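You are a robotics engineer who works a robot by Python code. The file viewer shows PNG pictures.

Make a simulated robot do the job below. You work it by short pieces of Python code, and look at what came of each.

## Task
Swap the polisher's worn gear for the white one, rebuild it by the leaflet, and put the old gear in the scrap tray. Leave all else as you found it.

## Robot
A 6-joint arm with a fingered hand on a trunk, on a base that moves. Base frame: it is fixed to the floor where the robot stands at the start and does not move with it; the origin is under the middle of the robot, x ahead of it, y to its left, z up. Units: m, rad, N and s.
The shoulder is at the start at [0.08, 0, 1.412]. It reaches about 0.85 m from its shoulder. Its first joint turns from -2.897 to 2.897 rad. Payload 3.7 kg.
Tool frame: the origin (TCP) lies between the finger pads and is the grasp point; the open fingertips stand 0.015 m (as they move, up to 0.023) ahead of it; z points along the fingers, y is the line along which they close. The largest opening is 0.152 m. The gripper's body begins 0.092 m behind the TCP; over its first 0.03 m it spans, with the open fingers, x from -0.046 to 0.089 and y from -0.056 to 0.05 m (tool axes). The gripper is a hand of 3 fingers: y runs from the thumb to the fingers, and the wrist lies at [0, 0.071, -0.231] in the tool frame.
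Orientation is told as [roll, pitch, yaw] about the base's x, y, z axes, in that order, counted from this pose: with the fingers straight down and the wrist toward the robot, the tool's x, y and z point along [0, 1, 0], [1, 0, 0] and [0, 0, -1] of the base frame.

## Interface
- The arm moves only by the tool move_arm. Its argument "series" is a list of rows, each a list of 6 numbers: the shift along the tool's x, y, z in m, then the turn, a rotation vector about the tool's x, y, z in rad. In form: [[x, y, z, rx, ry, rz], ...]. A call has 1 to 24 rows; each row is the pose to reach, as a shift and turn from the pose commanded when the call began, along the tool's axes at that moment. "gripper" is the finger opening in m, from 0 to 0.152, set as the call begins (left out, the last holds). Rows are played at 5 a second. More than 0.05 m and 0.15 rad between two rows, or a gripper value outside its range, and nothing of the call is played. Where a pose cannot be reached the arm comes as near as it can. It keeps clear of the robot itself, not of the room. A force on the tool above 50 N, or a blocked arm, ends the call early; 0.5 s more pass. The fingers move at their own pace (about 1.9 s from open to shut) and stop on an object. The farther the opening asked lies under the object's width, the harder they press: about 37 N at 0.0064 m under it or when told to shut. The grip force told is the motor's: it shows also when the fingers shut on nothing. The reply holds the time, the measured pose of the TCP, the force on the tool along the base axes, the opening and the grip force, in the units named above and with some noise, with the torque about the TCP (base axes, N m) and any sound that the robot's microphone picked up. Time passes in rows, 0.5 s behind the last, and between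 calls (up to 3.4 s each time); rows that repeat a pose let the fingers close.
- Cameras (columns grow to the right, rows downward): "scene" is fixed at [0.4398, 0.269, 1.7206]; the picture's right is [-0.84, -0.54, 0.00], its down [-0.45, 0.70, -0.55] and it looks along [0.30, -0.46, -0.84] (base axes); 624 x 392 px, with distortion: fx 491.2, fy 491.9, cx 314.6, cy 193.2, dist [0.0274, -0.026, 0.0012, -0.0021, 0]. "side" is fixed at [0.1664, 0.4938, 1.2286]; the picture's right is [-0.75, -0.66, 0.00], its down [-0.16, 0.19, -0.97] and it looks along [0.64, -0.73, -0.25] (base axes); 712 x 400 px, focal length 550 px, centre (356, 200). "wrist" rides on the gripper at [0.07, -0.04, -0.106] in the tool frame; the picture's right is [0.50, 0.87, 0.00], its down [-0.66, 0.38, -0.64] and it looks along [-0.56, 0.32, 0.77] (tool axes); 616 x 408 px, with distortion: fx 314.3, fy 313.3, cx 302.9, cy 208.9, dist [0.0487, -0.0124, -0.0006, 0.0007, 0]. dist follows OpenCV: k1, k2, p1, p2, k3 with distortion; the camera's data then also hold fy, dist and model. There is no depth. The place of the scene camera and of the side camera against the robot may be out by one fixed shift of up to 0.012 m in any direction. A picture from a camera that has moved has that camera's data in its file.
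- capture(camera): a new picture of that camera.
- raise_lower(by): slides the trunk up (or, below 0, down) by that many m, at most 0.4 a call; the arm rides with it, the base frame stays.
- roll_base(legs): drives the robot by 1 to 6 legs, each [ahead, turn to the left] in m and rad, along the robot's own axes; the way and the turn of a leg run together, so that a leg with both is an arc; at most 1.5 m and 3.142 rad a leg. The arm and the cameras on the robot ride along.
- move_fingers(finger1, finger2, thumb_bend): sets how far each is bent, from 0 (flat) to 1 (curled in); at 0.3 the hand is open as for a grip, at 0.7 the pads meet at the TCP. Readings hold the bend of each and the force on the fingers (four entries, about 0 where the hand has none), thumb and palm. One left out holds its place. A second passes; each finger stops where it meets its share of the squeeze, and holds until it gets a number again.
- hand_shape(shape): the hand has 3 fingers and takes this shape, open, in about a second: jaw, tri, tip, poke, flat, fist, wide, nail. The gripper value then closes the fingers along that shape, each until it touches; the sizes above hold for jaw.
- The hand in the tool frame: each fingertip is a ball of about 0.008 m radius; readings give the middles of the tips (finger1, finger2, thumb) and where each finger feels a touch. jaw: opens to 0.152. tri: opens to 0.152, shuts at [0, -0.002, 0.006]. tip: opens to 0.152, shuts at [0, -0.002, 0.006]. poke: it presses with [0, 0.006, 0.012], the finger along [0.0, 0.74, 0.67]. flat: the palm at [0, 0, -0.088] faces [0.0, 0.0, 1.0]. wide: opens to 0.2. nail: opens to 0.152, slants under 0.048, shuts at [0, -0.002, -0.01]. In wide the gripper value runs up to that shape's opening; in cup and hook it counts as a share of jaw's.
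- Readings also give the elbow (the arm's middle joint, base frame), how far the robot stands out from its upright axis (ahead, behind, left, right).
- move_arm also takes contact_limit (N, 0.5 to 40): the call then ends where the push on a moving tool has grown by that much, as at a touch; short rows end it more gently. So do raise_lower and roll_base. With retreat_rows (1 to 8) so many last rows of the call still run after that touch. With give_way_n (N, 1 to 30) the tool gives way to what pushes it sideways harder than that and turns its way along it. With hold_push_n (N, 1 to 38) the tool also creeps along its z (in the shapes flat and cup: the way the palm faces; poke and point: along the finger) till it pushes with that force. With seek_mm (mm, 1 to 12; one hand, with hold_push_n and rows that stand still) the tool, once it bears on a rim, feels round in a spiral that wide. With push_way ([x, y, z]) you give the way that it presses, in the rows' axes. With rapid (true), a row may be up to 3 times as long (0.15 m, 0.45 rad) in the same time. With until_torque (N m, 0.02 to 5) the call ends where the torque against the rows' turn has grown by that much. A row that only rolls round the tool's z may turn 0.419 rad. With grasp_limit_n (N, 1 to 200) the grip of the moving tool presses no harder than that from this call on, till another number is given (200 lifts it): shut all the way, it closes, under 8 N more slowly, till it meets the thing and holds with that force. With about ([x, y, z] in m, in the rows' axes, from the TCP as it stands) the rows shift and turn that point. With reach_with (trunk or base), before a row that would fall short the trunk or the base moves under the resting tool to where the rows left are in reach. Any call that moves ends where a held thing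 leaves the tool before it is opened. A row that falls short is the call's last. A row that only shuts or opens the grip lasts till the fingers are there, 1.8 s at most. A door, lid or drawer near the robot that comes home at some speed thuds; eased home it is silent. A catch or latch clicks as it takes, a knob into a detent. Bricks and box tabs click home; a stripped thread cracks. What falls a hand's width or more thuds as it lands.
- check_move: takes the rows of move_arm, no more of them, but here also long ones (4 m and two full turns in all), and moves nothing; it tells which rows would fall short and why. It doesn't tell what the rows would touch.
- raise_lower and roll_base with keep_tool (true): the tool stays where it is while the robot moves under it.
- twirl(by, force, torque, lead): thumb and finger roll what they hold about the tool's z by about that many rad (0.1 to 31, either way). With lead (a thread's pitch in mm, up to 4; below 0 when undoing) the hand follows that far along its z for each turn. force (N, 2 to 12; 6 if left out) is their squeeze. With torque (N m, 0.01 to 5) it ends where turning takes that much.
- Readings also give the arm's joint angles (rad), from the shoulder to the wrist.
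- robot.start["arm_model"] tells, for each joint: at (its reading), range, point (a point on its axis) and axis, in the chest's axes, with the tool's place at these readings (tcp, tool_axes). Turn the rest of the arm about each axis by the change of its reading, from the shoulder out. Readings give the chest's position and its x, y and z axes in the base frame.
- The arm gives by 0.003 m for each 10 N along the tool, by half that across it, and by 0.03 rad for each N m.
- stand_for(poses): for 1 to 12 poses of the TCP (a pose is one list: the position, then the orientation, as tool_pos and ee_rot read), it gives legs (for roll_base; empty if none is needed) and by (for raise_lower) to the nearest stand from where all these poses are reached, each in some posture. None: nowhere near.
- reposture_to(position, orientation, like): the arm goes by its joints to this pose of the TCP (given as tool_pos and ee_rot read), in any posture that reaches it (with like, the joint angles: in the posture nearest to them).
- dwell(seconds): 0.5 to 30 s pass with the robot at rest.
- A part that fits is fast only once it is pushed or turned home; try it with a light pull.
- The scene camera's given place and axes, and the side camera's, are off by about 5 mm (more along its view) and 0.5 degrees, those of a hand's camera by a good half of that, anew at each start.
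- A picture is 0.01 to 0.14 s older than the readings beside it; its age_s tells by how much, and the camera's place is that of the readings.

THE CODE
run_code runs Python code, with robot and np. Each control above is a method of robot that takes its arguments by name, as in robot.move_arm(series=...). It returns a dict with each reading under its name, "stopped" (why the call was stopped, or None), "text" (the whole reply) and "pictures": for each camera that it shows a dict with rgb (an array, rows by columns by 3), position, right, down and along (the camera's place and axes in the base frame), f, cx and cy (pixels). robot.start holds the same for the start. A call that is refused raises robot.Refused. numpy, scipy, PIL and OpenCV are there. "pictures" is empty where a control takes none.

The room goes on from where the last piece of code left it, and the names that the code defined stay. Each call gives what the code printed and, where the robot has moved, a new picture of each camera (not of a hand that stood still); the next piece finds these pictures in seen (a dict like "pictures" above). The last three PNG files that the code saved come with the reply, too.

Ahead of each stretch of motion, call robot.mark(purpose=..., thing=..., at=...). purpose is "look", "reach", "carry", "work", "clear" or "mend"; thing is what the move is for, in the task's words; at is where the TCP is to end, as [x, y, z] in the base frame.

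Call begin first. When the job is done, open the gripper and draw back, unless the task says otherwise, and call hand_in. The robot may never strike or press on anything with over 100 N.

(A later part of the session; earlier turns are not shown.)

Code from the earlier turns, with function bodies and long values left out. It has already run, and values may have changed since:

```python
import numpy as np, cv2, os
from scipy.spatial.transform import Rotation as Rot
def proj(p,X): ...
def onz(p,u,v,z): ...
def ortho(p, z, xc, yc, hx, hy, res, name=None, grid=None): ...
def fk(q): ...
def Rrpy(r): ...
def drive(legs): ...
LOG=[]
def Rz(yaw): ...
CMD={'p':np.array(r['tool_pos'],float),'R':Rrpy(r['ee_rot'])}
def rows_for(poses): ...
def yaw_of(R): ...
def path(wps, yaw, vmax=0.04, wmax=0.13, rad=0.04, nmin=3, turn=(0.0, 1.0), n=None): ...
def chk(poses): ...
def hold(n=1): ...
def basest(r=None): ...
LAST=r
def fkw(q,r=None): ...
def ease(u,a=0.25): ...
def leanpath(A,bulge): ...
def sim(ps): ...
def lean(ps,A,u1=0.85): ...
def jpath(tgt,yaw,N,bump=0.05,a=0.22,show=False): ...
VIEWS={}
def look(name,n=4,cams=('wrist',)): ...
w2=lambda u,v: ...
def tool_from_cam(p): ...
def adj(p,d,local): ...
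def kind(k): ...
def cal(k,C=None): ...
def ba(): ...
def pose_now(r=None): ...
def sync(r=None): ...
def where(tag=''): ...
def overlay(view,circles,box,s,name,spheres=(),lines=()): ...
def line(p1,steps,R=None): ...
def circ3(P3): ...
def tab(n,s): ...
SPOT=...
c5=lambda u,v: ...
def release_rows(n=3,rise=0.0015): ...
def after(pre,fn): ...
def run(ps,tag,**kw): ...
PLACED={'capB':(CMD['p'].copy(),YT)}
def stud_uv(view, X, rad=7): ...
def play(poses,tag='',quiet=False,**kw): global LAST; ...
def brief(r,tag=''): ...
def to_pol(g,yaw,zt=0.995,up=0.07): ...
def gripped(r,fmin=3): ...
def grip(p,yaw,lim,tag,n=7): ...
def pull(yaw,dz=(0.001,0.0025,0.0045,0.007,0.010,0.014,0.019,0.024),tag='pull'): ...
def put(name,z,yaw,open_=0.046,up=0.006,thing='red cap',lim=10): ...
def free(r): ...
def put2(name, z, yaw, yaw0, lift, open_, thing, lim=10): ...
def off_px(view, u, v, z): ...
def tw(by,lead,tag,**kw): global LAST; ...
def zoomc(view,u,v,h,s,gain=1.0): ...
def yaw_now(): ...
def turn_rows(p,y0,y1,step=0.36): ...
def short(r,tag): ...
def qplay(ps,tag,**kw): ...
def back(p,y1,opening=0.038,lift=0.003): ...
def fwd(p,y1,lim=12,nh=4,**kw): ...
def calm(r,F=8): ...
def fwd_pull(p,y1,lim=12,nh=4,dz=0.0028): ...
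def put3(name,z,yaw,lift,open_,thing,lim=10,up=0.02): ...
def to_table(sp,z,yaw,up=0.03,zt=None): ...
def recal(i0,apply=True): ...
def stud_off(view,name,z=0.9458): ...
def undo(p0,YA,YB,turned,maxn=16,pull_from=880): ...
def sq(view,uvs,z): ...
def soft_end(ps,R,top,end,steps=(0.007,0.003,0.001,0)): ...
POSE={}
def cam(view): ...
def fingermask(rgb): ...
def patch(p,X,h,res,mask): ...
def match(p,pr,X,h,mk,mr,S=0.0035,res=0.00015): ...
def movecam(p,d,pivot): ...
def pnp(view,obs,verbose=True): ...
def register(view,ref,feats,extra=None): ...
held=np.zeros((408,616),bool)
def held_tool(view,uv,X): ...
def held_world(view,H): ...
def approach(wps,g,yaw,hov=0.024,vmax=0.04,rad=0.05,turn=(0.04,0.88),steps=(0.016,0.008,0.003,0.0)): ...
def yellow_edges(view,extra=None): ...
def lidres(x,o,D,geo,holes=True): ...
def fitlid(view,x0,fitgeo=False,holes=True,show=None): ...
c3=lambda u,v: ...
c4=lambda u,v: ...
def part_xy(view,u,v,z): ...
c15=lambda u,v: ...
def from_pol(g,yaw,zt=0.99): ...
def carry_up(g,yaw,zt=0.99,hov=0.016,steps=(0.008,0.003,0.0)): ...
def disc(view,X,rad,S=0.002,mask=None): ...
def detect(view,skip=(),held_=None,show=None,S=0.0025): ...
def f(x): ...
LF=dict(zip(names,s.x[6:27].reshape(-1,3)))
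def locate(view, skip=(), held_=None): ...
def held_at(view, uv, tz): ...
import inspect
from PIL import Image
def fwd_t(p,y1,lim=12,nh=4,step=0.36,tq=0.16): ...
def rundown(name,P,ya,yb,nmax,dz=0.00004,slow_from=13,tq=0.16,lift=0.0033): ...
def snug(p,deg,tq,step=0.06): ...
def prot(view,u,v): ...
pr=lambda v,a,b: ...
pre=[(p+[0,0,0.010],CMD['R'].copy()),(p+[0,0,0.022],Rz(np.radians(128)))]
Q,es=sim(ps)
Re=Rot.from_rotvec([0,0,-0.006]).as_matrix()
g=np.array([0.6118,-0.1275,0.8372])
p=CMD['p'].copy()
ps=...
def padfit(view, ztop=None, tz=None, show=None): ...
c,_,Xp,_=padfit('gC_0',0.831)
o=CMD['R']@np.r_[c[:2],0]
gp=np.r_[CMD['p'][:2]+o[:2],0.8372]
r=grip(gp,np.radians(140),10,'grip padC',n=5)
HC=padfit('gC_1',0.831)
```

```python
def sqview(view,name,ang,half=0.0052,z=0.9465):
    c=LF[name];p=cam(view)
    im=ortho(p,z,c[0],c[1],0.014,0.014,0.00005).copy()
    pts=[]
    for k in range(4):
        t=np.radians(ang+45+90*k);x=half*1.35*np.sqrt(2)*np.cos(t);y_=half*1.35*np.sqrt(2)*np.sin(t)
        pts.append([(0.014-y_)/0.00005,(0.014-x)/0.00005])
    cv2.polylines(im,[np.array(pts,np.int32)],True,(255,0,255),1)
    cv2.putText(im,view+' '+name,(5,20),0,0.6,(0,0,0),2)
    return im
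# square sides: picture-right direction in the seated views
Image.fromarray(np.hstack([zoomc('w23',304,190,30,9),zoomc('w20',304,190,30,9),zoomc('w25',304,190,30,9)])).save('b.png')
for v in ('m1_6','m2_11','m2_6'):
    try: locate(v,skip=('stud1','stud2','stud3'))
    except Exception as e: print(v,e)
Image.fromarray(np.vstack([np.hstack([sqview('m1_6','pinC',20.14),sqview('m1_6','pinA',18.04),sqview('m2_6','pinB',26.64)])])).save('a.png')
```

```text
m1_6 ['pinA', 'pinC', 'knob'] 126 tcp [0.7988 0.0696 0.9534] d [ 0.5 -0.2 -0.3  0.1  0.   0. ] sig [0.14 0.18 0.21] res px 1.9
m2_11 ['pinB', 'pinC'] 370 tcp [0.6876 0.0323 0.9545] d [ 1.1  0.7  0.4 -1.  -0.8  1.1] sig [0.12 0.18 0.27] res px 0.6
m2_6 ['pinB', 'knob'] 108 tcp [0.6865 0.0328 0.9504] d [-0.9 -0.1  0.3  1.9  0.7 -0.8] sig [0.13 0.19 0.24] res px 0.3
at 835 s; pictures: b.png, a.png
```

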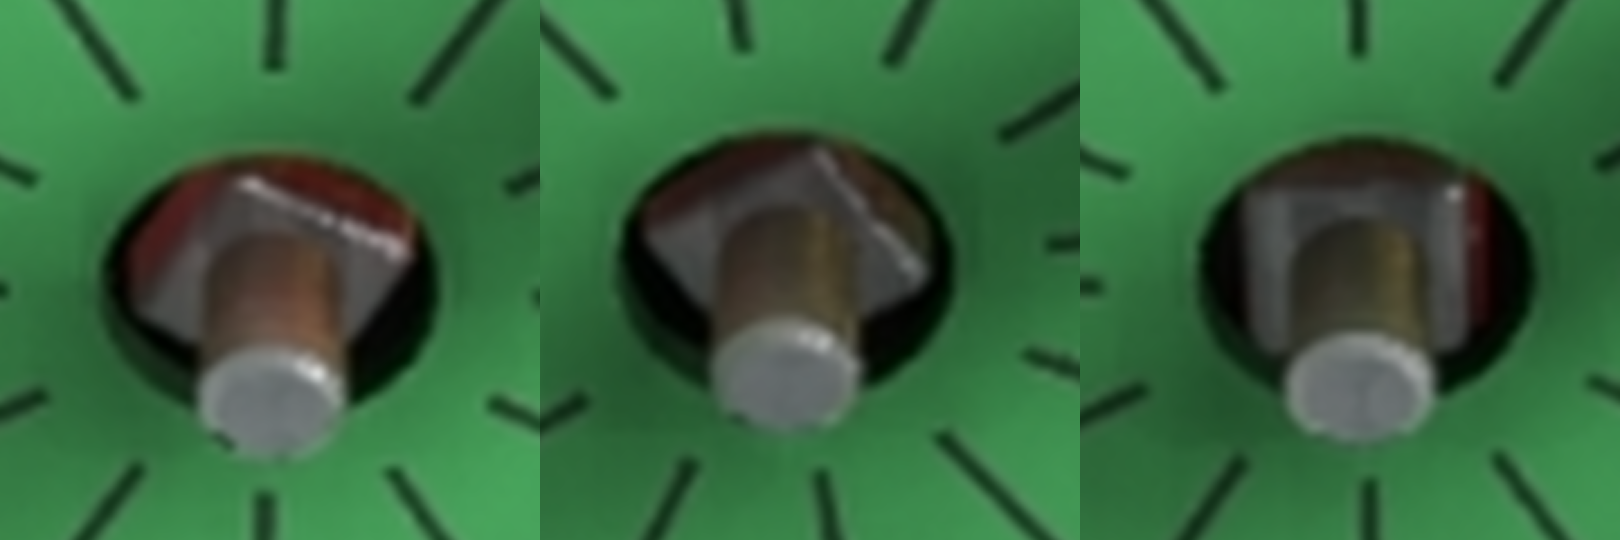

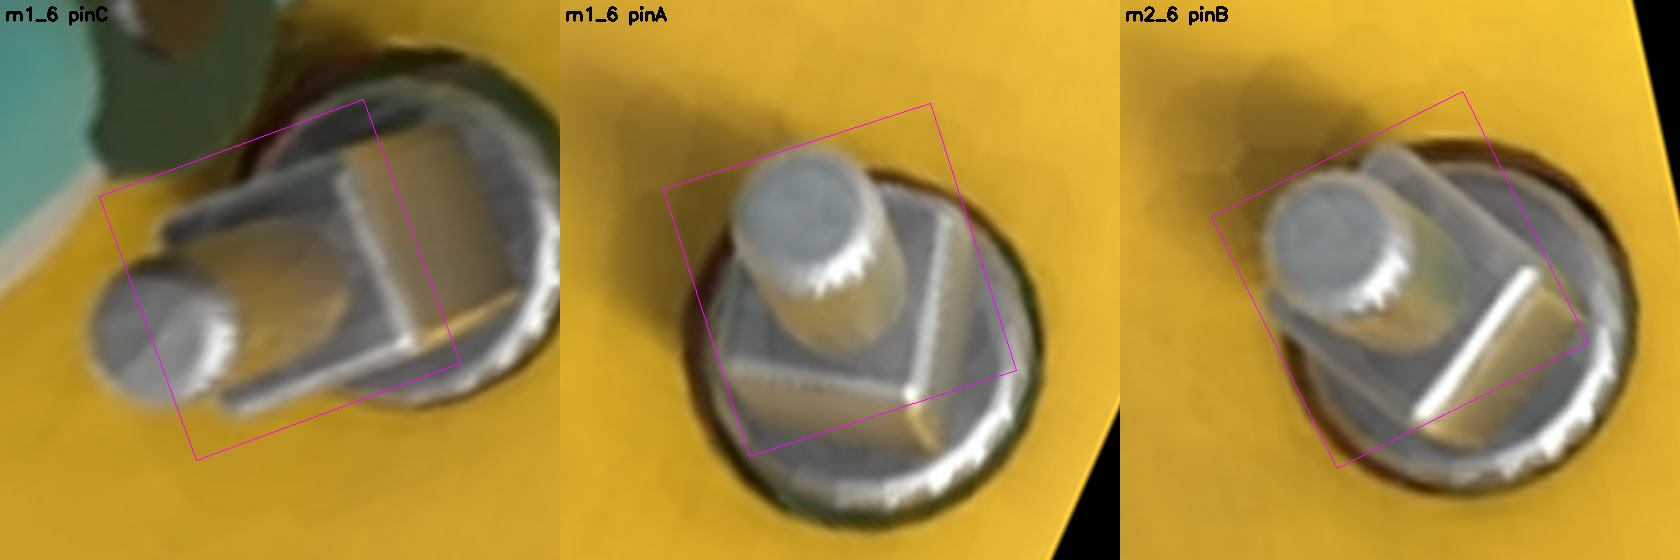

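```python
SQ={'pinC':20.3,'pinA':79.6,'pinB':53.0}
yaw=np.radians(140.3+HC[1])
o=Rz(yaw)@np.r_[HC[0][:2],0]
g=np.r_[np.array(LF['pinC'])[:2]-o[:2]-[0.0008,0],0.979];print(np.degrees(yaw),g)
robot.mark(purpose='carry',thing='green pad',at=[g[0],g[1],0.9535])
p=CMD['p'].copy()
pre=[(p+[0,0,0.004],CMD['R'].copy())]
ps=after(pre,lambda:approach([p+[0,0,0.11],[0.645,-0.085,0.992],[g[0],g[1],0.995]],g,yaw,hov=0.007,rad=0.04,steps=(0.003,0.0),turn=(0.1,0.9)))
print(np.array([q[0] for q in ps]))
r=run(ps,'carry padC')
look('hC_0',5,cams=('wrist','side'))
Image.fromarray(zoomc('hC_0',304,180,105,4)).save('a.png')
held_pad=held.copy();cv2.ellipse(held_pad.view(np.uint8),(305,176),(85,75),0,0,360,1,-1)
locate('hC_0',skip=('stud3','stud2','stud1','pinC'),held_=held_pad)
H=padfit('hC_0',tz=HC[0][2])
```

```text
167.58542018249523 [0.7395 0.0617 0.979 ]
[[ 0.609  -0.1259  0.8412]
 [ 0.609  -0.1259  0.8463]
 [ 0.609  -0.1259  0.8617]
 [ 0.609  -0.1259  0.8873]
 [ 0.6097 -0.1251  0.9224]
 [ 0.6188 -0.1148  0.9566]
 [ 0.6372 -0.0932  0.9803]
 [ 0.658  -0.0645  0.9915]
 [ 0.6783 -0.0334  0.9931]
 [ 0.6985 -0.002   0.9937]
 [ 0.7175  0.0275  0.9943]
 [ 0.7314  0.0491  0.9941]
 [ 0.7394  0.0615  0.9911]
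 [ 0.7395  0.0617  0.986 ]
 [ 0.7395  0.0617  0.982 ]
 [ 0.7395  0.0617  0.979 ]]
n 16 err 0.0 q6min -1.81 q7 -2.39 -1.9 elbow 1.5 step 0.037 0.064
carry padC t 836.1 pos [0.6123, -0.1264, 0.8637] rot [-0.003, 0.004, 2.45] F [0.8, -0.5, 0.2] T [0.04, 0.02, 0.03] w 0.0343 g 9.7 ff [0.0, 0.0, 0.0, 0.1, 0.0, 0.0] stop stopped in row 5: the held thing left the tool; the commanded pose is now the measured one
    read-cmd mm [0. 0. 0.] mrad [0. 0. 0.] tips [[0.0128, 0.0081, 0.0018], [-0.0114, 0.0067, 0.001], [0.0007, -0.0189, 0.0027]]
hC_0 [] 0 tcp [ 0.6108 -0.1271  0.8641] d [0. 0. 0. 0. 0. 0.] sig [0.8 0.8 0.8] res px None
hC_0 tz 0.0059 centre tool mm [ 5.91 -8.74] angle tool 29.44 world 21.00 at [ 0.6138 -0.1373  0.8583] score 0.06
at 837 s; pictures: scene, wrist, side, a.png
```

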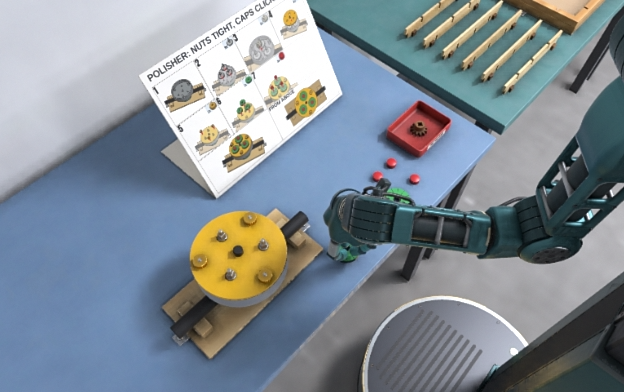

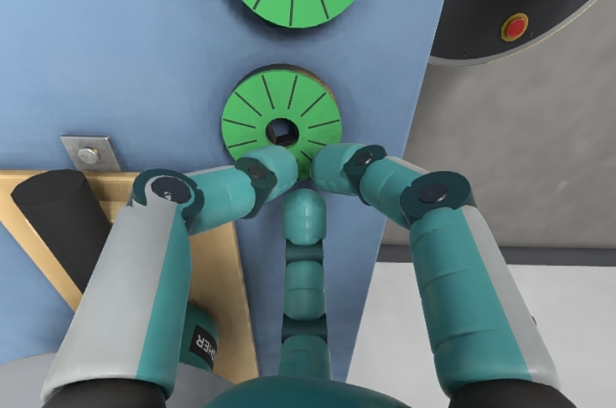

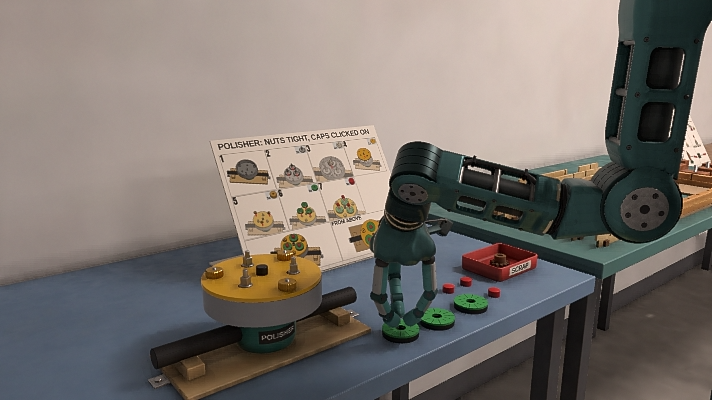

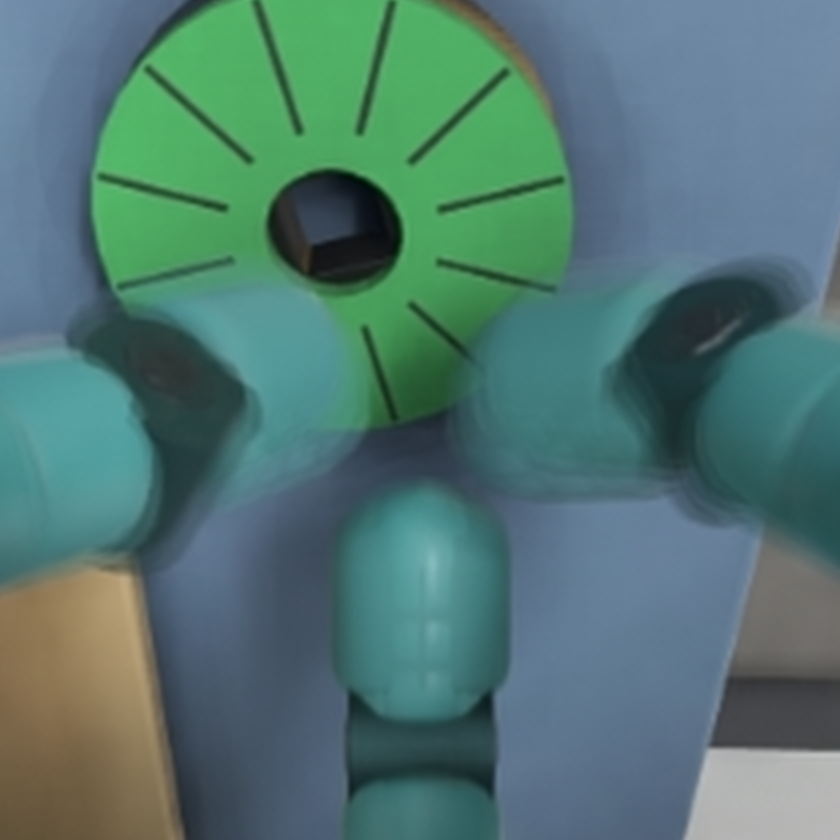

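```python
look('gC_2',4,cams=('wrist','scene'))
src=inspect.getsource(padfit).replace("def padfit(view,ztop=None,tz=None,show=None):","def padfit(view,ztop=None,tz=None,c0=(0,0)):").replace("W=a+np.c_[XX.ravel(),YY.ravel(),","W=a+np.c_[XX.ravel()+c0[0],YY.ravel()+c0[1],").replace("c=np.array([s.x[0]*1e-3,s.x[1]*1e-3,tz])","c=np.array([s.x[0]*1e-3+c0[0],s.x[1]*1e-3+c0[1],tz])")
exec(src)
X,o=off_px('gC_2',282.5,131.5,0.831);c0=(CMD['R'].T@o)[:2];print(X,o)
c,at,Xp,aw=padfit('gC_2',0.831,c0=c0)
print(LAST['text'])
Image.fromarray(ortho(cal('gC_2'),0.831,Xp[0],Xp[1],0.035,0.035,0.0001)).save('a.png')
for i,l in enumerate(LOG):
    if 'pad' in l[0] and i<45: print(i,l[0],l[1]['tool_pos'],l[1]['contact_force'],l[1].get('touch'))
```

```text
[ 0.6188 -0.1419  0.831 ] [ 0.008  -0.0146  0.    ]
gC_2 tz 0.0329 centre tool mm [  4.82 -15.37] angle tool 15.54 world 4.89 at [ 0.6196 -0.1408  0.8311] score 0.33
clock: 836.1
tool_pos: [0.6123, -0.1264, 0.8637]
ee_rot: [-0.003, 0.004, 2.45]
contact_force: [0.8, -0.5, 0.2]
wrist_torque: [0.04, 0.02, 0.03]
grip_width: 0.0343
gripper_force: 9.7
shape: tip
bend: [0.68, 0.69, 0.62]
finger forces: [0.0, 0.0, 0.0, 0.1, 0.0, 0.0]
fingertips: [[0.0128, 0.0081, 0.0018], [-0.0114, 0.0067, 0.001], [0.0007, -0.0189, 0.0027]]
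joint angles: [-0.724, -0.108, 0.0, 1.909, -0.66, -1.548, -1.96]
elbow: [0.3343, -0.221, 1.0714]
joints allow a turn about the tool's z of: [0.698, -0.873]
trunk travel left (down, up): [-0.773, 0.067]
robot x, y, heading: [0.2571, -0.2086, -0.163]
stands out: [0.401, 0.268, 0.304, 0.304]
chest position: [0.2568, -0.2067, 1.4114]
chest axes: [[0.9868, -0.1622, -0.0002], [0.1622, 0.9868, -0.0001], [0.0002, 0.0001, 1.0]]
stopped in row 5: the held thing left the tool; the commanded pose is now the measured one
2 touch pad [0.7256, -0.0169, 0.9701] [-0.8, -0.8, -0.6] None
3 touch pad [0.7254, -0.0166, 0.9641] [-1.2, -0.2, 1.6] [[0.0219, 0.0081, 0.0156], [-0.0195, 0.0113, 0.0153], None]
26 above padB [0.7255, -0.0164, 0.9659] [0.0, 0.0, 0.7] None
27 down padB [0.7248, -0.0154, 0.9503] [0.6, 0.6, -0.1] None
28 grip padB [0.7248, -0.0154, 0.9503] [0.2, 0.1, 1.0] [[0.0244, 0.0143, 0.0055], [-0.026, 0.0143, 0.0062], [0.0001, -0.0301, 0.0061]]
29 lift padB [0.7251, -0.0174, 0.9823] [0.1, -0.2, -0.3] [[0.0236, 0.0144, 0.0059], [-0.0263, 0.015, 0.006], [-0.0006, -0.0296, 0.0074]]
30 carry padB [0.5845, -0.2987, 0.8365] [0.1, 0.1, 0.8] [[0.0245, 0.0139, 0.0058], [-0.026, 0.0141, 0.0067], [0.0001, -0.0303, 0.0074]]
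32 to padA [0.7986, 0.0094, 0.951] [-0.3, 0.7, 0.0] None
33 grip padA [0.7992, 0.0098, 0.95] [-0.6, -0.5, 0.3] [[0.0244, 0.0144, 0.005], [-0.0273, 0.015, 0.0057], [-0.0008, -0.0273, 0.0058]]
34 carry padA [0.5995, -0.2129, 0.8356] [0.2, -0.2, 1.3] [[0.0243, 0.0141, 0.0057], [-0.0268, 0.0149, 0.0069], [-0.0014, -0.028, 0.0057]]
36 to padC [0.7394, 0.0605, 0.9517] [-0.1, 0.2, -0.2] None
37 grip padC [0.7393, 0.0601, 0.9515] [-0.3, 0.7, 0.6] [[0.0255, 0.0148, 0.0055], [-0.026, 0.0154, 0.0057], [-0.0001, -0.0278, 0.0058]]
38 carry padC [0.6119, -0.1282, 0.8362] [0.3, 0.0, 0.0] [[0.0249, 0.0151, 0.0062], [-0.0262, 0.0164, 0.0065], [0.0, -0.028, 0.0063]]
at 837 s; pictures: a.png
```

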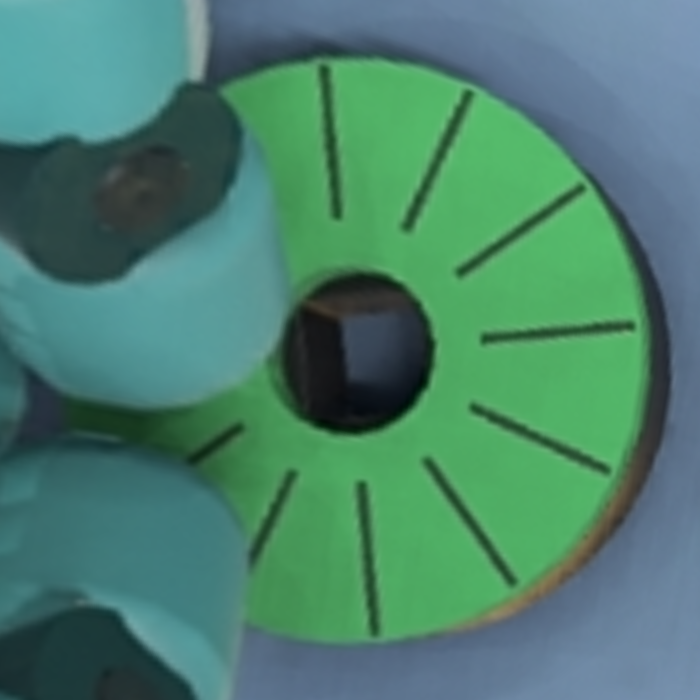

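```python
print([onz(cal('gC_0'),u,v,0.828).round(3) for u,v in ((222,208),(256,375),(5,205))])
a2,R2=tool_from_cam(VIEWS['gC_2']);a1,R1=tool_from_cam(VIEWS['hC_0']);print(a1,a2,CMD['p'])
CMD['p']=(a1+a2+CMD['p'])/3;CMD['R']=Rot.from_matrix(np.array([R1,R2,CMD['R']])).mean().as_matrix()
MARK=len(LOG)
yaw=np.radians(153.3);g=np.array([Xp[0]-0.0004,Xp[1]+0.0003,0.8352])
robot.mark(purpose='mend',thing='green pad',at=g.tolist())
p=CMD['p'].copy();y0=yaw_now()
ps=[(np.r_[p[:2]+(g[:2]-p[:2])*s,z],Rz(y0+(yaw-y0)*s)) for s,z in [(0.12,0.864),(0.4,0.864),(0.72,0.863),(0.93,0.861),(1,0.857),(1,0.850),(1,0.843),(1,0.838),(1,0.836),(1,0.8352)]]
r=run(ps,'to padC',gripper=0.074)
look('gC_3',4)
c,at,Xp,aw=padfit('gC_3',0.831)
```

```text
[array([ 0.657, -0.12 ,  0.828]), array([0.693, 0.07 , 0.828]), array([ 0.757, -0.14 ,  0.828])]
[ 0.6108 -0.1271  0.8641] [ 0.6106 -0.1272  0.8639] [ 0.6123 -0.1264  0.8637]
n 10 err 0.0 q6min -1.53 q7 -2.2 -1.99 elbow 1.85 step 0.007 0.072
to padC t 839.5 pos [0.6189, -0.1404, 0.8366] rot [0.004, -0.001, 2.674] F [-0.8, -0.1, 0.3] T [0.06, 0.02, 0.01] w 0.0723 g 0.0 ff [0.1, 0.9, 0.1, 0.0, 0.0, 0.1] stop None
   >> touch: [-, [-0.0402, 0.0211, 0.0167], -]
    read-cmd mm [-0.3  0.1  1.4] mrad [-3.  3. -2.] tips [[0.0392, 0.0218, 0.0066], [-0.0392, 0.0216, 0.006], [0.0003, -0.0449, 0.0068]]
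gC_3 tz 0.0045 centre tool mm [-0.25 -0.65] angle tool 28.21 world 5.05 at [ 0.619  -0.1388  0.831 ] score 0.48
at 839 s; pictures: scene, wrist, side
```

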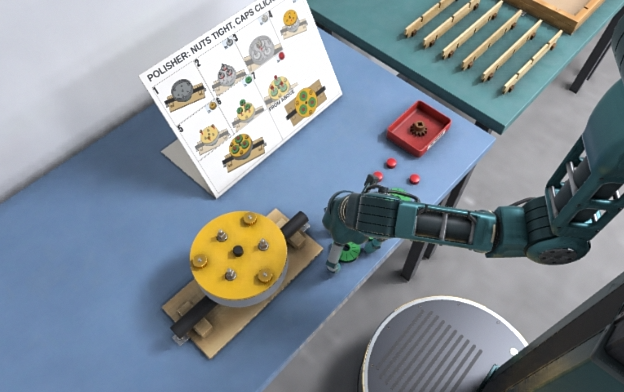

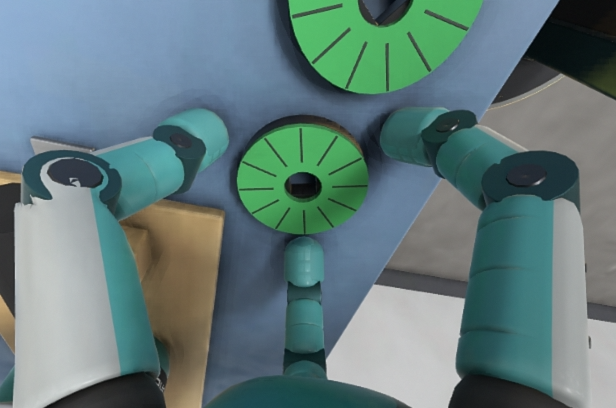

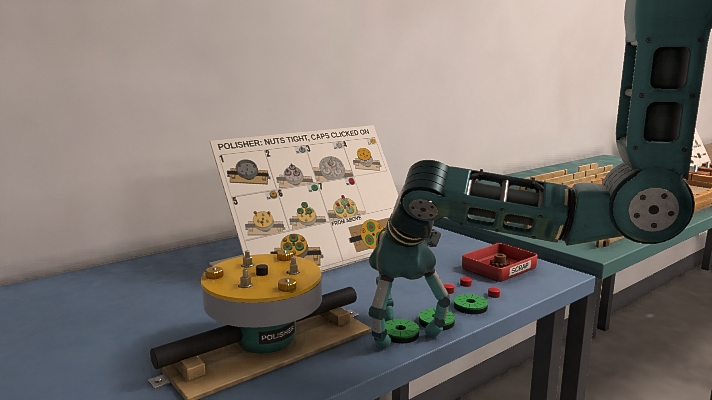

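```python
p=CMD['p']+[0,0,-0.0009]
r=play([(p,CMD['R'])]*5,'grip padC',gripper=0.0,grasp_limit_n=9)
look('gC_4',4)
HC=padfit('gC_4',0.831)
```

```text
grip padC t 841.2 pos [0.6182, -0.1393, 0.835] rot [0.004, -0.001, 2.674] F [-0.6, -0.3, 1.1] T [0.01, 0.01, -0.01] w 0.0522 g 8.8 ff [9.1, 9.1, 0.0, 0.0, 8.3, 0.0] stop None
   >> mean force: [-0.62, 0.18, 1.92]
   >> touch: [[0.0248, 0.0144, 0.0073], [-0.0268, 0.0161, 0.007], [0.0001, -0.0271, 0.0059]]
    read-cmd mm [-1.   1.2  0.7] mrad [-3.  3. -2.] tips [[0.0303, 0.0167, 0.0061], [-0.0321, 0.0179, 0.0061], [0.0, -0.0321, 0.0065]]
gC_4 tz 0.0033 centre tool mm [-0.52  1.89] angle tool 27.95 world 5.37 at [ 0.616  -0.1388  0.831 ] score 0.47
at 841 s; pictures: scene, wrist, side
```

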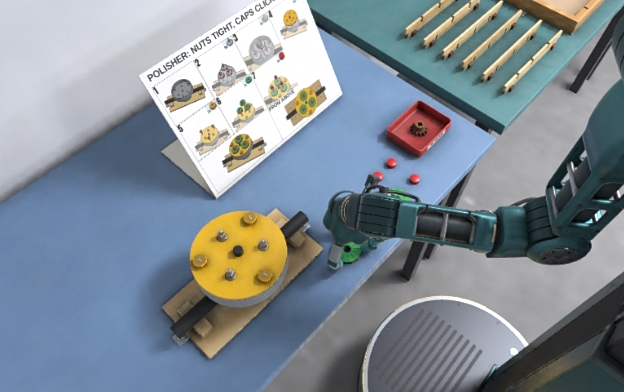

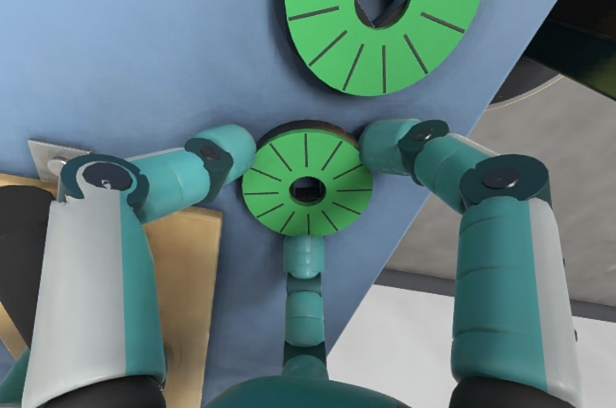

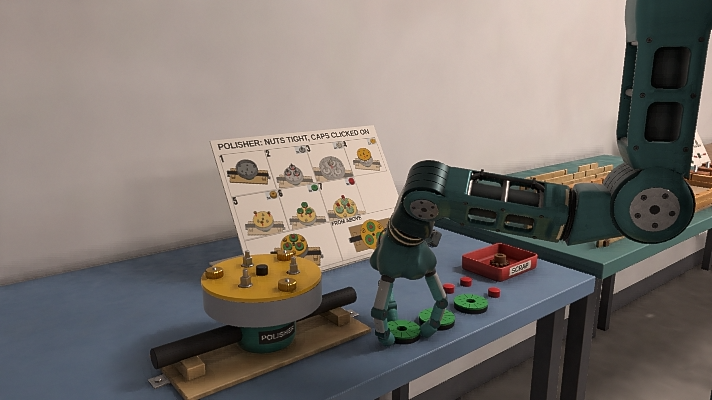

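```python
p=CMD['p'].copy()
robot.mark(purpose='carry',thing='green pad',at=[0.7396,0.0611,0.951])
r=play([(p+[0,0,d],CMD['R']) for d in (0.002,0.006,0.012)],'lift padC')
look('gC_5',4)
H=padfit('gC_5',tz=0.0037)
Image.fromarray(np.hstack([zoomc('gC_4',304,180,105,4),zoomc('gC_5',304,180,105,4)])).save('a.png')
```

```text
lift padC t 842.3 pos [0.6182, -0.1408, 0.8473] rot [0.004, -0.001, 2.674] F [0.4, 0.2, -0.6] T [-0.01, 0.0, -0.01] w 0.0521 g 9.0 ff [7.7, 7.6, 0.0, 0.1, 7.6, 0.0] stop None
   >> touch: [[0.0252, 0.0148, 0.0075], [-0.0273, 0.0155, 0.0063], [0.0, -0.0264, 0.0057]]
    read-cmd mm [-1.  -0.3  1. ] mrad [-3.  3. -2.] tips [[0.0303, 0.0167, 0.0061], [-0.0315, 0.0187, 0.0057], [0.0, -0.0321, 0.0065]]
gC_5 tz 0.0037 centre tool mm [-0.68  2.08] angle tool 27.68 world 5.68 at [ 0.6154 -0.1368  0.8428] score 0.46
at 842 s; pictures: scene, wrist, side, a.png
```

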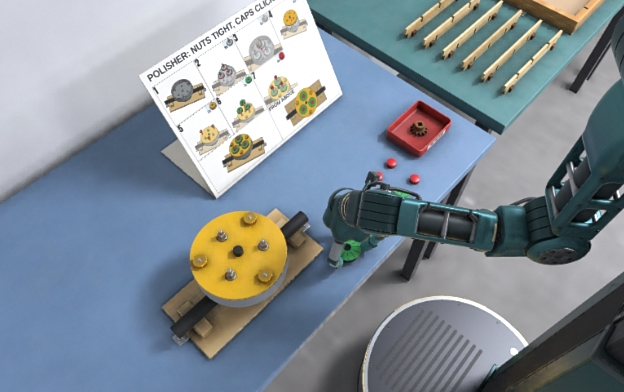

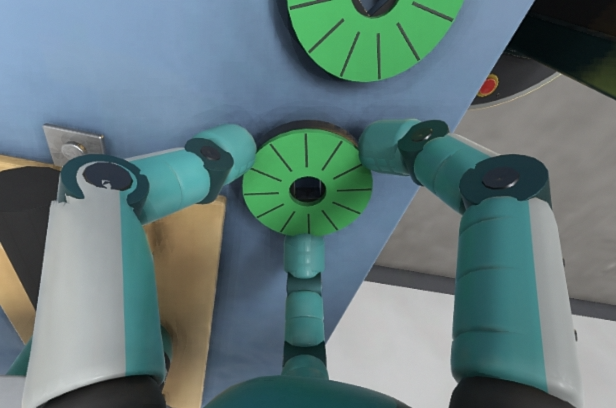

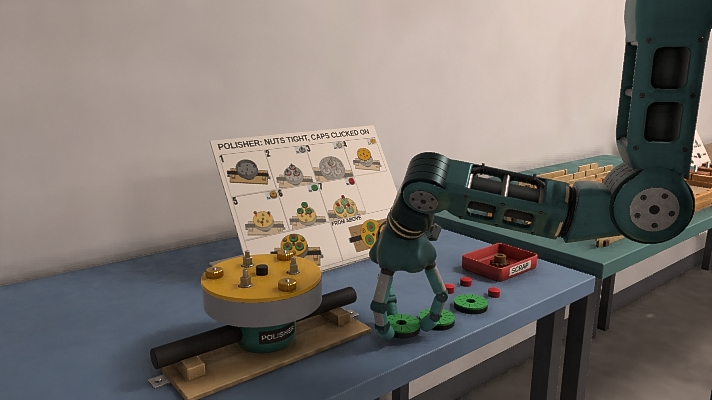

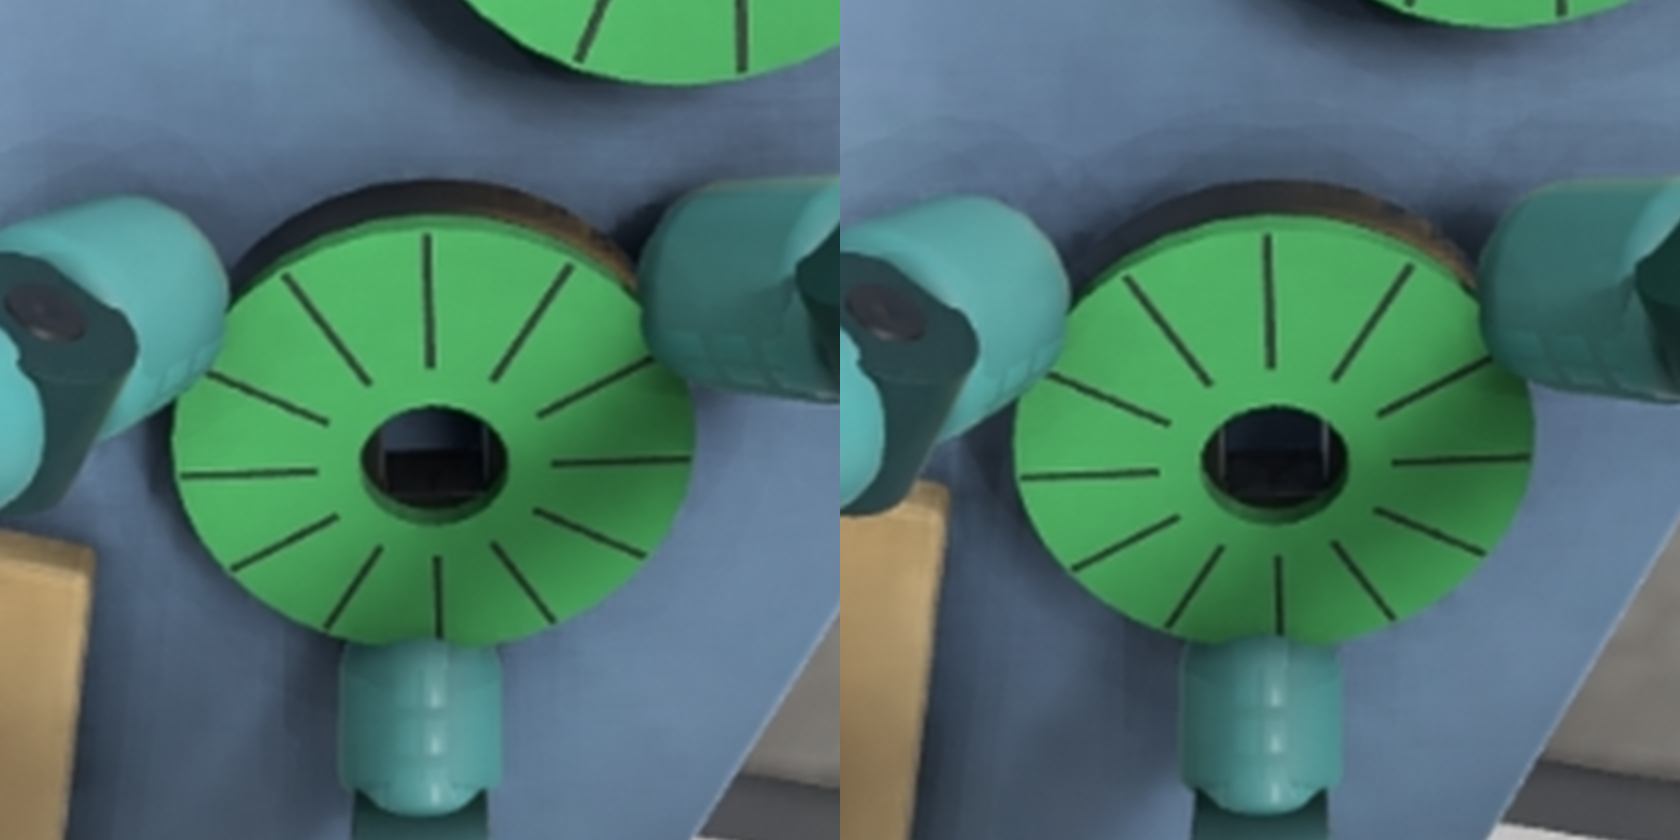

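```python
HC=H
yaw=np.radians(140.3+HC[1])
o=Rz(yaw)@np.r_[HC[0][:2],0]
g=np.r_[np.array(LF['pinC'])[:2]-o[:2]+[0.0006,-0.0004],0.9765];print(np.degrees(yaw),g)
p=CMD['p'].copy()
ps=approach([p+[0,0,0.10],[0.648,-0.092,0.990],[g[0],g[1],0.993]],g,yaw,hov=0.007,rad=0.04,steps=(0.003,0.0),turn=(0.1,0.9),vmax=0.034)
r=run(ps,'carry padC')
look('hC_0',5,cams=('wrist','side'))
Image.fromarray(zoomc('hC_0',304,180,105,4)).save('a.png')
locate('hC_0',skip=('stud3','stud2','stud1','pinC'),held_=held_pad)
H=padfit('hC_0',tz=0.0037)
```

```text
167.97788285156463 [0.7421 0.0596 0.9765]
n 17 err 0.0 q6min -1.76 q7 -2.48 -2.19 elbow 1.5 step 0.032 0.03
carry padC t 846.2 pos [0.7429, 0.0611, 0.976] rot [0.003, -0.003, 2.932] F [-1.2, 0.2, -0.1] T [-0.02, -0.01, -0.03] w 0.0521 g 8.9 ff [6.9, 7.7, 0.1, 0.0, 7.5, 0.0] stop None
   >> touch: [[0.0253, 0.0151, 0.0081], [-0.0274, 0.0164, 0.0072], [0.0002, -0.026, 0.0069]]
    read-cmd mm [ 0.8  1.5 -0.5] mrad [-2.  4.  0.] tips [[0.0303, 0.0167, 0.0061], [-0.0315, 0.0187, 0.0057], [0.0, -0.0321, 0.0065]]
hC_0 ['pinA', 'knob'] 360 tcp [0.7429 0.061  0.9757] d [-0.3  0.5  0.9 -1.2 -0.1 -2.5] sig [0.27 0.26 0.15] res px 1.6
hC_0 tz 0.0037 centre tool mm [-0.38  1.96] angle tool 27.37 world 20.55 at [0.7414 0.0613 0.9711] score 0.45
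at 846 s; pictures: scene, wrist, side, a.png
```

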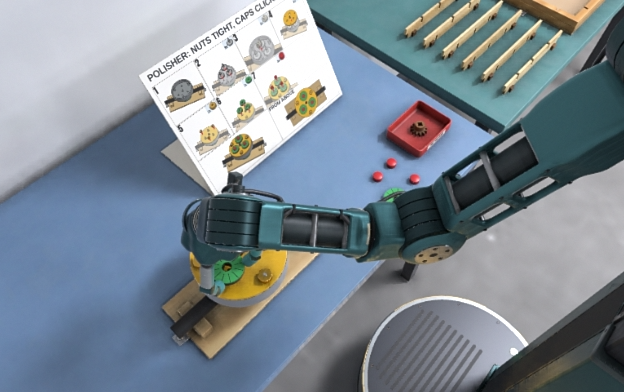

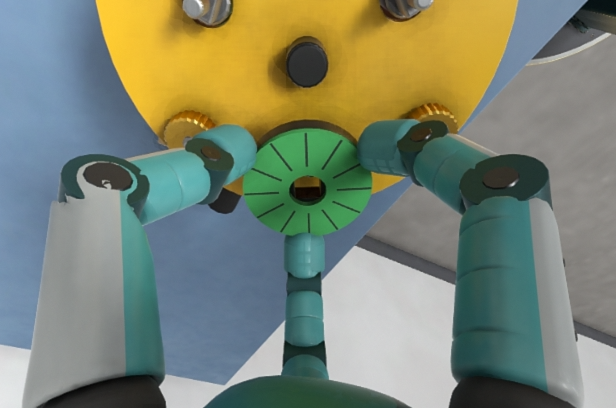

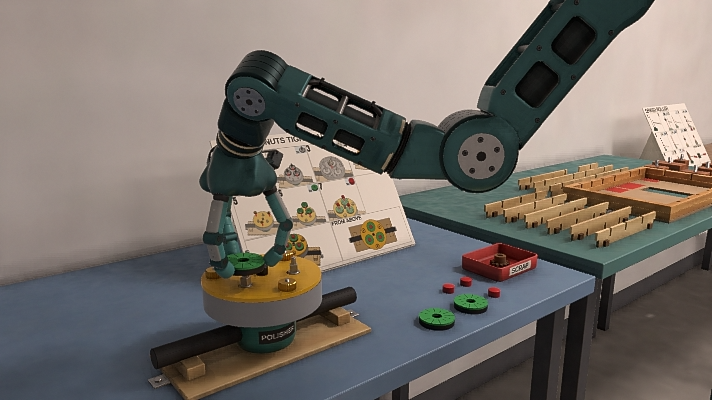

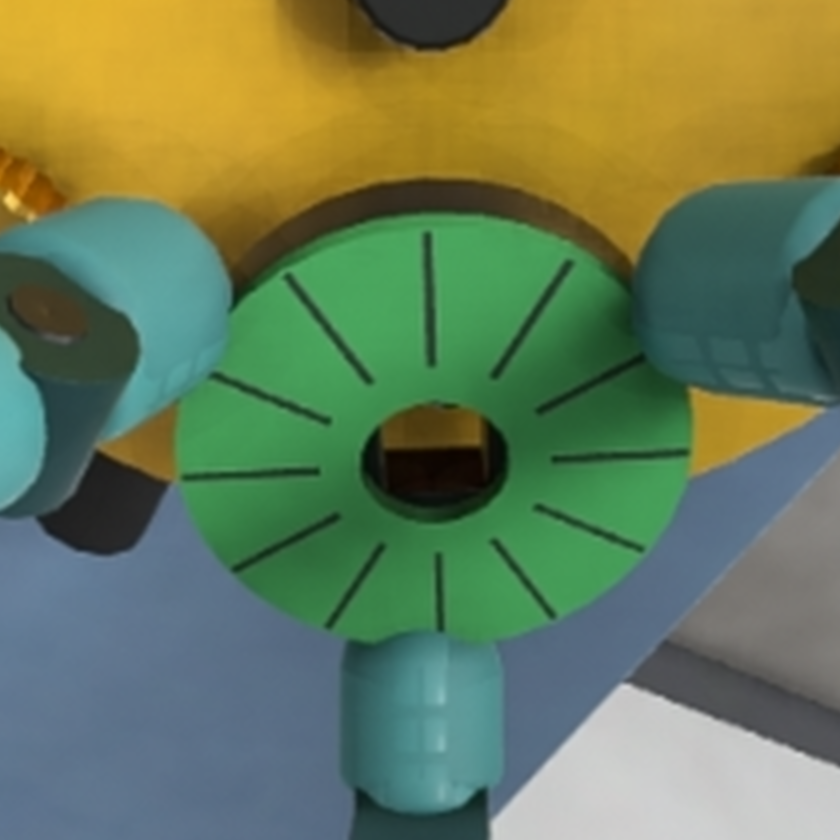

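```python
def pad_shift(view,H,pin):
    X=POSE[view]['tcp']+CMD['R']@np.r_[H[0][:2],0];d=np.array(LF[pin])[:2]-X[:2];print('pad at',X,'shift',d);return d
d=pad_shift('hC_0',H,'pinC')
P=np.r_[CMD['p'][:2]+0.85*d,0];R_=CMD['R'].copy()
zs=[0.9745,0.971,0.967,0.9635,0.9605,0.957,0.954,0.9522]
r=play([(P+[0,0,z],R_) for z in zs],'lower pad',contact_limit=4)
look('sC_0',4,cams=('wrist','side'))
Image.fromarray(np.hstack([zoomc('w25',304,180,105,4),zoomc('sC_0',304,180,105,4)])).save('a.png')
```

```text
pad at [0.741  0.0618 0.9757] shift [-0.0014 -0.0007]
lower pad t 848.3 pos [0.7404, 0.0594, 0.953] rot [0.001, -0.003, 2.932] F [0.6, -1.3, -0.2] T [-0.01, 0.04, -0.02] w 0.0522 g 9.0 ff [6.8, 7.6, 0.0, 0.0, 7.4, 0.1] stop None
   >> touch: [[0.0247, 0.0148, 0.0087], [-0.0267, 0.0162, 0.0067], [0.0004, -0.0256, 0.0074]]
    read-cmd mm [-0.5  0.3  0.8] mrad [-0.  3.  0.] tips [[0.0303, 0.0167, 0.0061], [-0.0315, 0.0187, 0.0057], [0.0, -0.0321, 0.0065]]
at 848 s; pictures: scene, wrist, side, a.png
```

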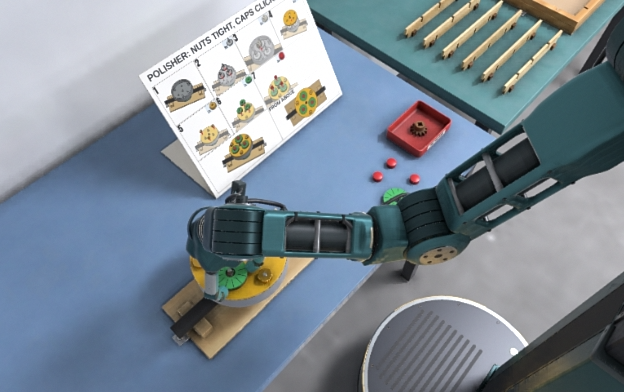

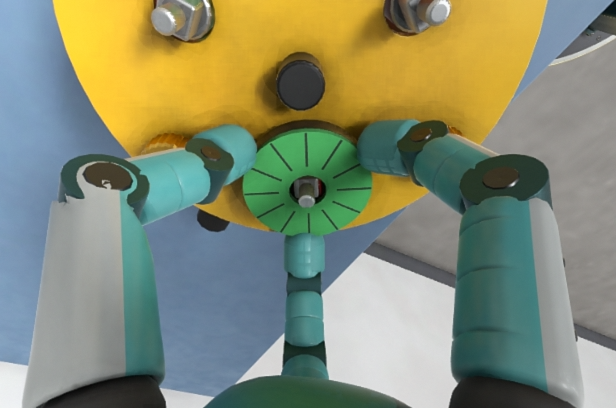

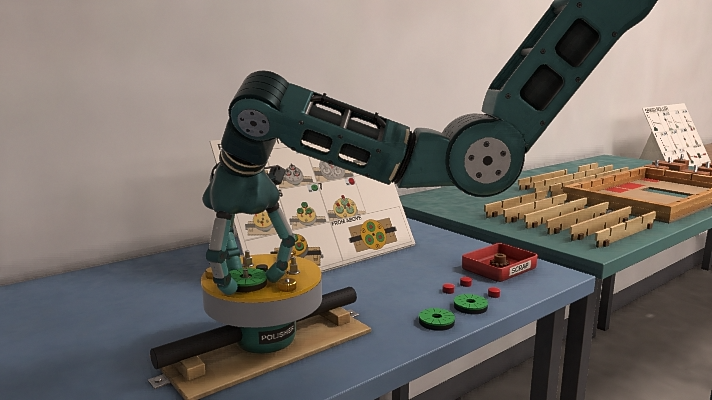

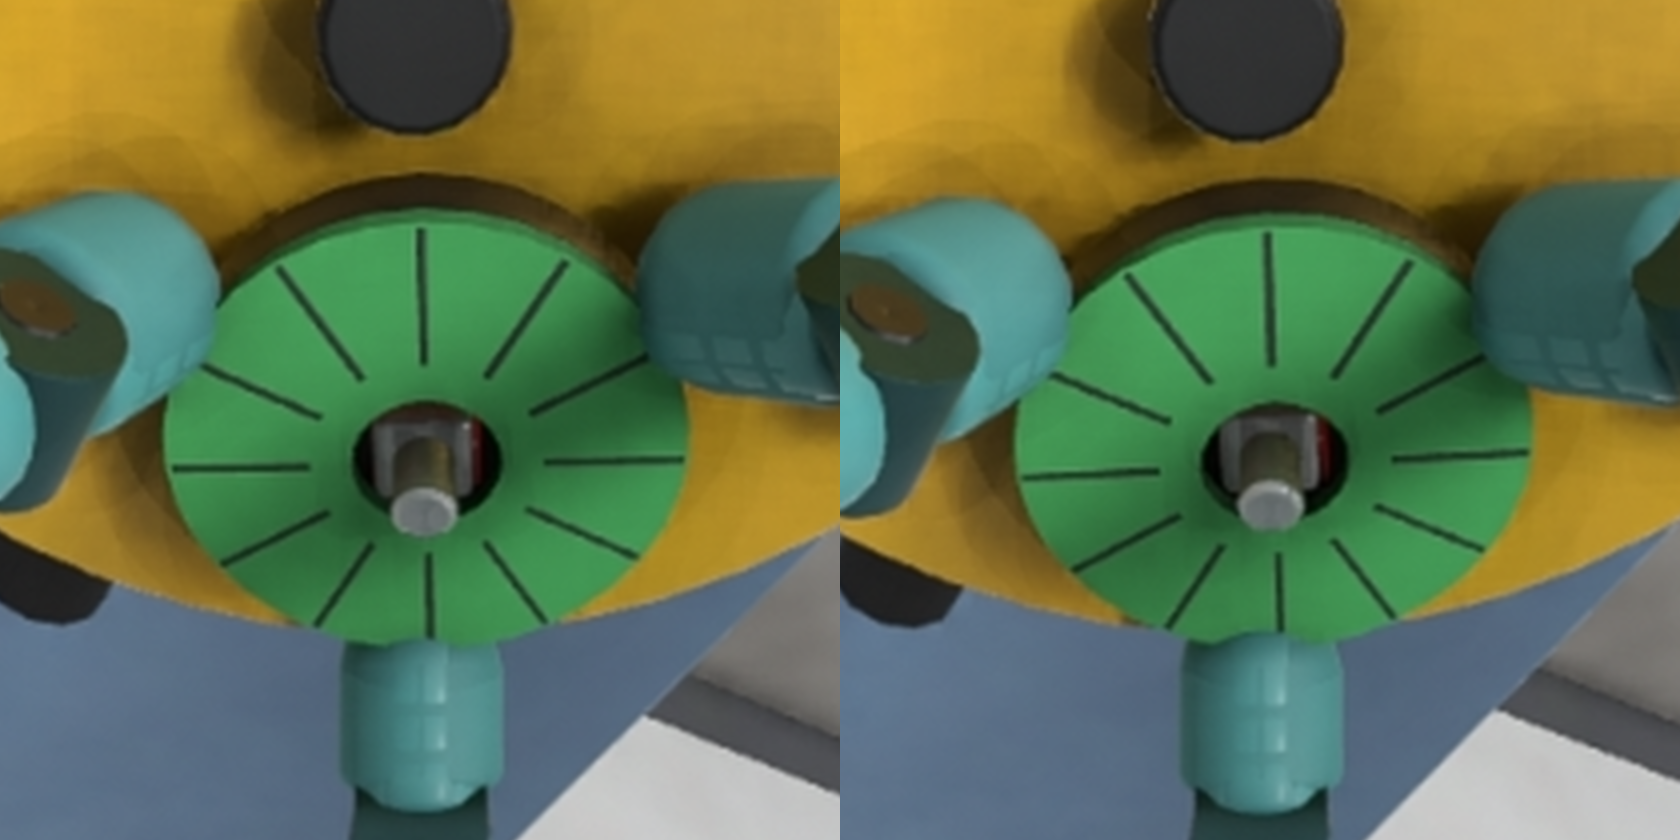

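```python
r=play([(P+[0,0,z],R_) for z in (0.9510,0.9500)],'seat pad')
robot.mark(purpose='clear',thing='green pad',at=[P[0],P[1],0.985])
r=play([(P+[0,0,z],R_) for z in (0.9503,0.951,0.953)],'release',gripper=0.070)
look('sC_1',4)
Image.fromarray(np.hstack([zoomc('w25',304,180,105,4),zoomc('sC_1',304,180,105,4)])).save('a.png')
locate('sC_1',skip=('stud3','stud2','stud1'),held_=None)
padfit('sC_1',0.9476)
```

```text
seat pad t 849.2 pos [0.7398, 0.0596, 0.952] rot [0.001, -0.001, 2.932] F [-0.8, -1.3, 5.7] T [-0.01, 0.06, -0.03] w 0.0526 g 8.8 ff [9.1, 8.7, 0.0, 0.1, 8.1, 0.0] stop None
   >> touch: [[0.0253, 0.0158, 0.0077], [-0.0278, 0.0159, 0.0064], [0.0006, -0.0261, 0.0062]]
    read-cmd mm [-1.1  0.5  2. ] mrad [-1.  1.  0.] tips [[0.0303, 0.0167, 0.0061], [-0.0315, 0.0187, 0.0057], [0.0, -0.0321, 0.0065]]
release t 852.3 pos [0.7409, 0.0596, 0.9533] rot [0.003, -0.003, 2.93] F [0.2, -0.1, -0.1] T [-0.01, 0.01, -0.03] w 0.0692 g 0.0 ff [0.0, 0.1, 0.1, 0.1, 0.0, 0.0] stop None
    read-cmd mm [0.  0.5 0.3] mrad [-2.  4. -2.] tips [[0.0364, 0.021, 0.0061], [-0.0372, 0.0213, 0.0059], [0.0004, -0.0435, 0.0054]]
sC_1 ['pinA', 'pinB', 'knob'] 488 tcp [0.7403 0.0596 0.9528] d [-0.4  0.2 -1.1 -0.7  1.4 -2.7] sig [0.16 0.1  0.1 ] res px 0.7
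sC_1 tz 0.0064 centre tool mm [-2.24  2.27] angle tool 27.72 world 20.08 at [0.7389 0.062  0.9476] score 0.48
at 852 s; pictures: scene, wrist, side, a.png
```

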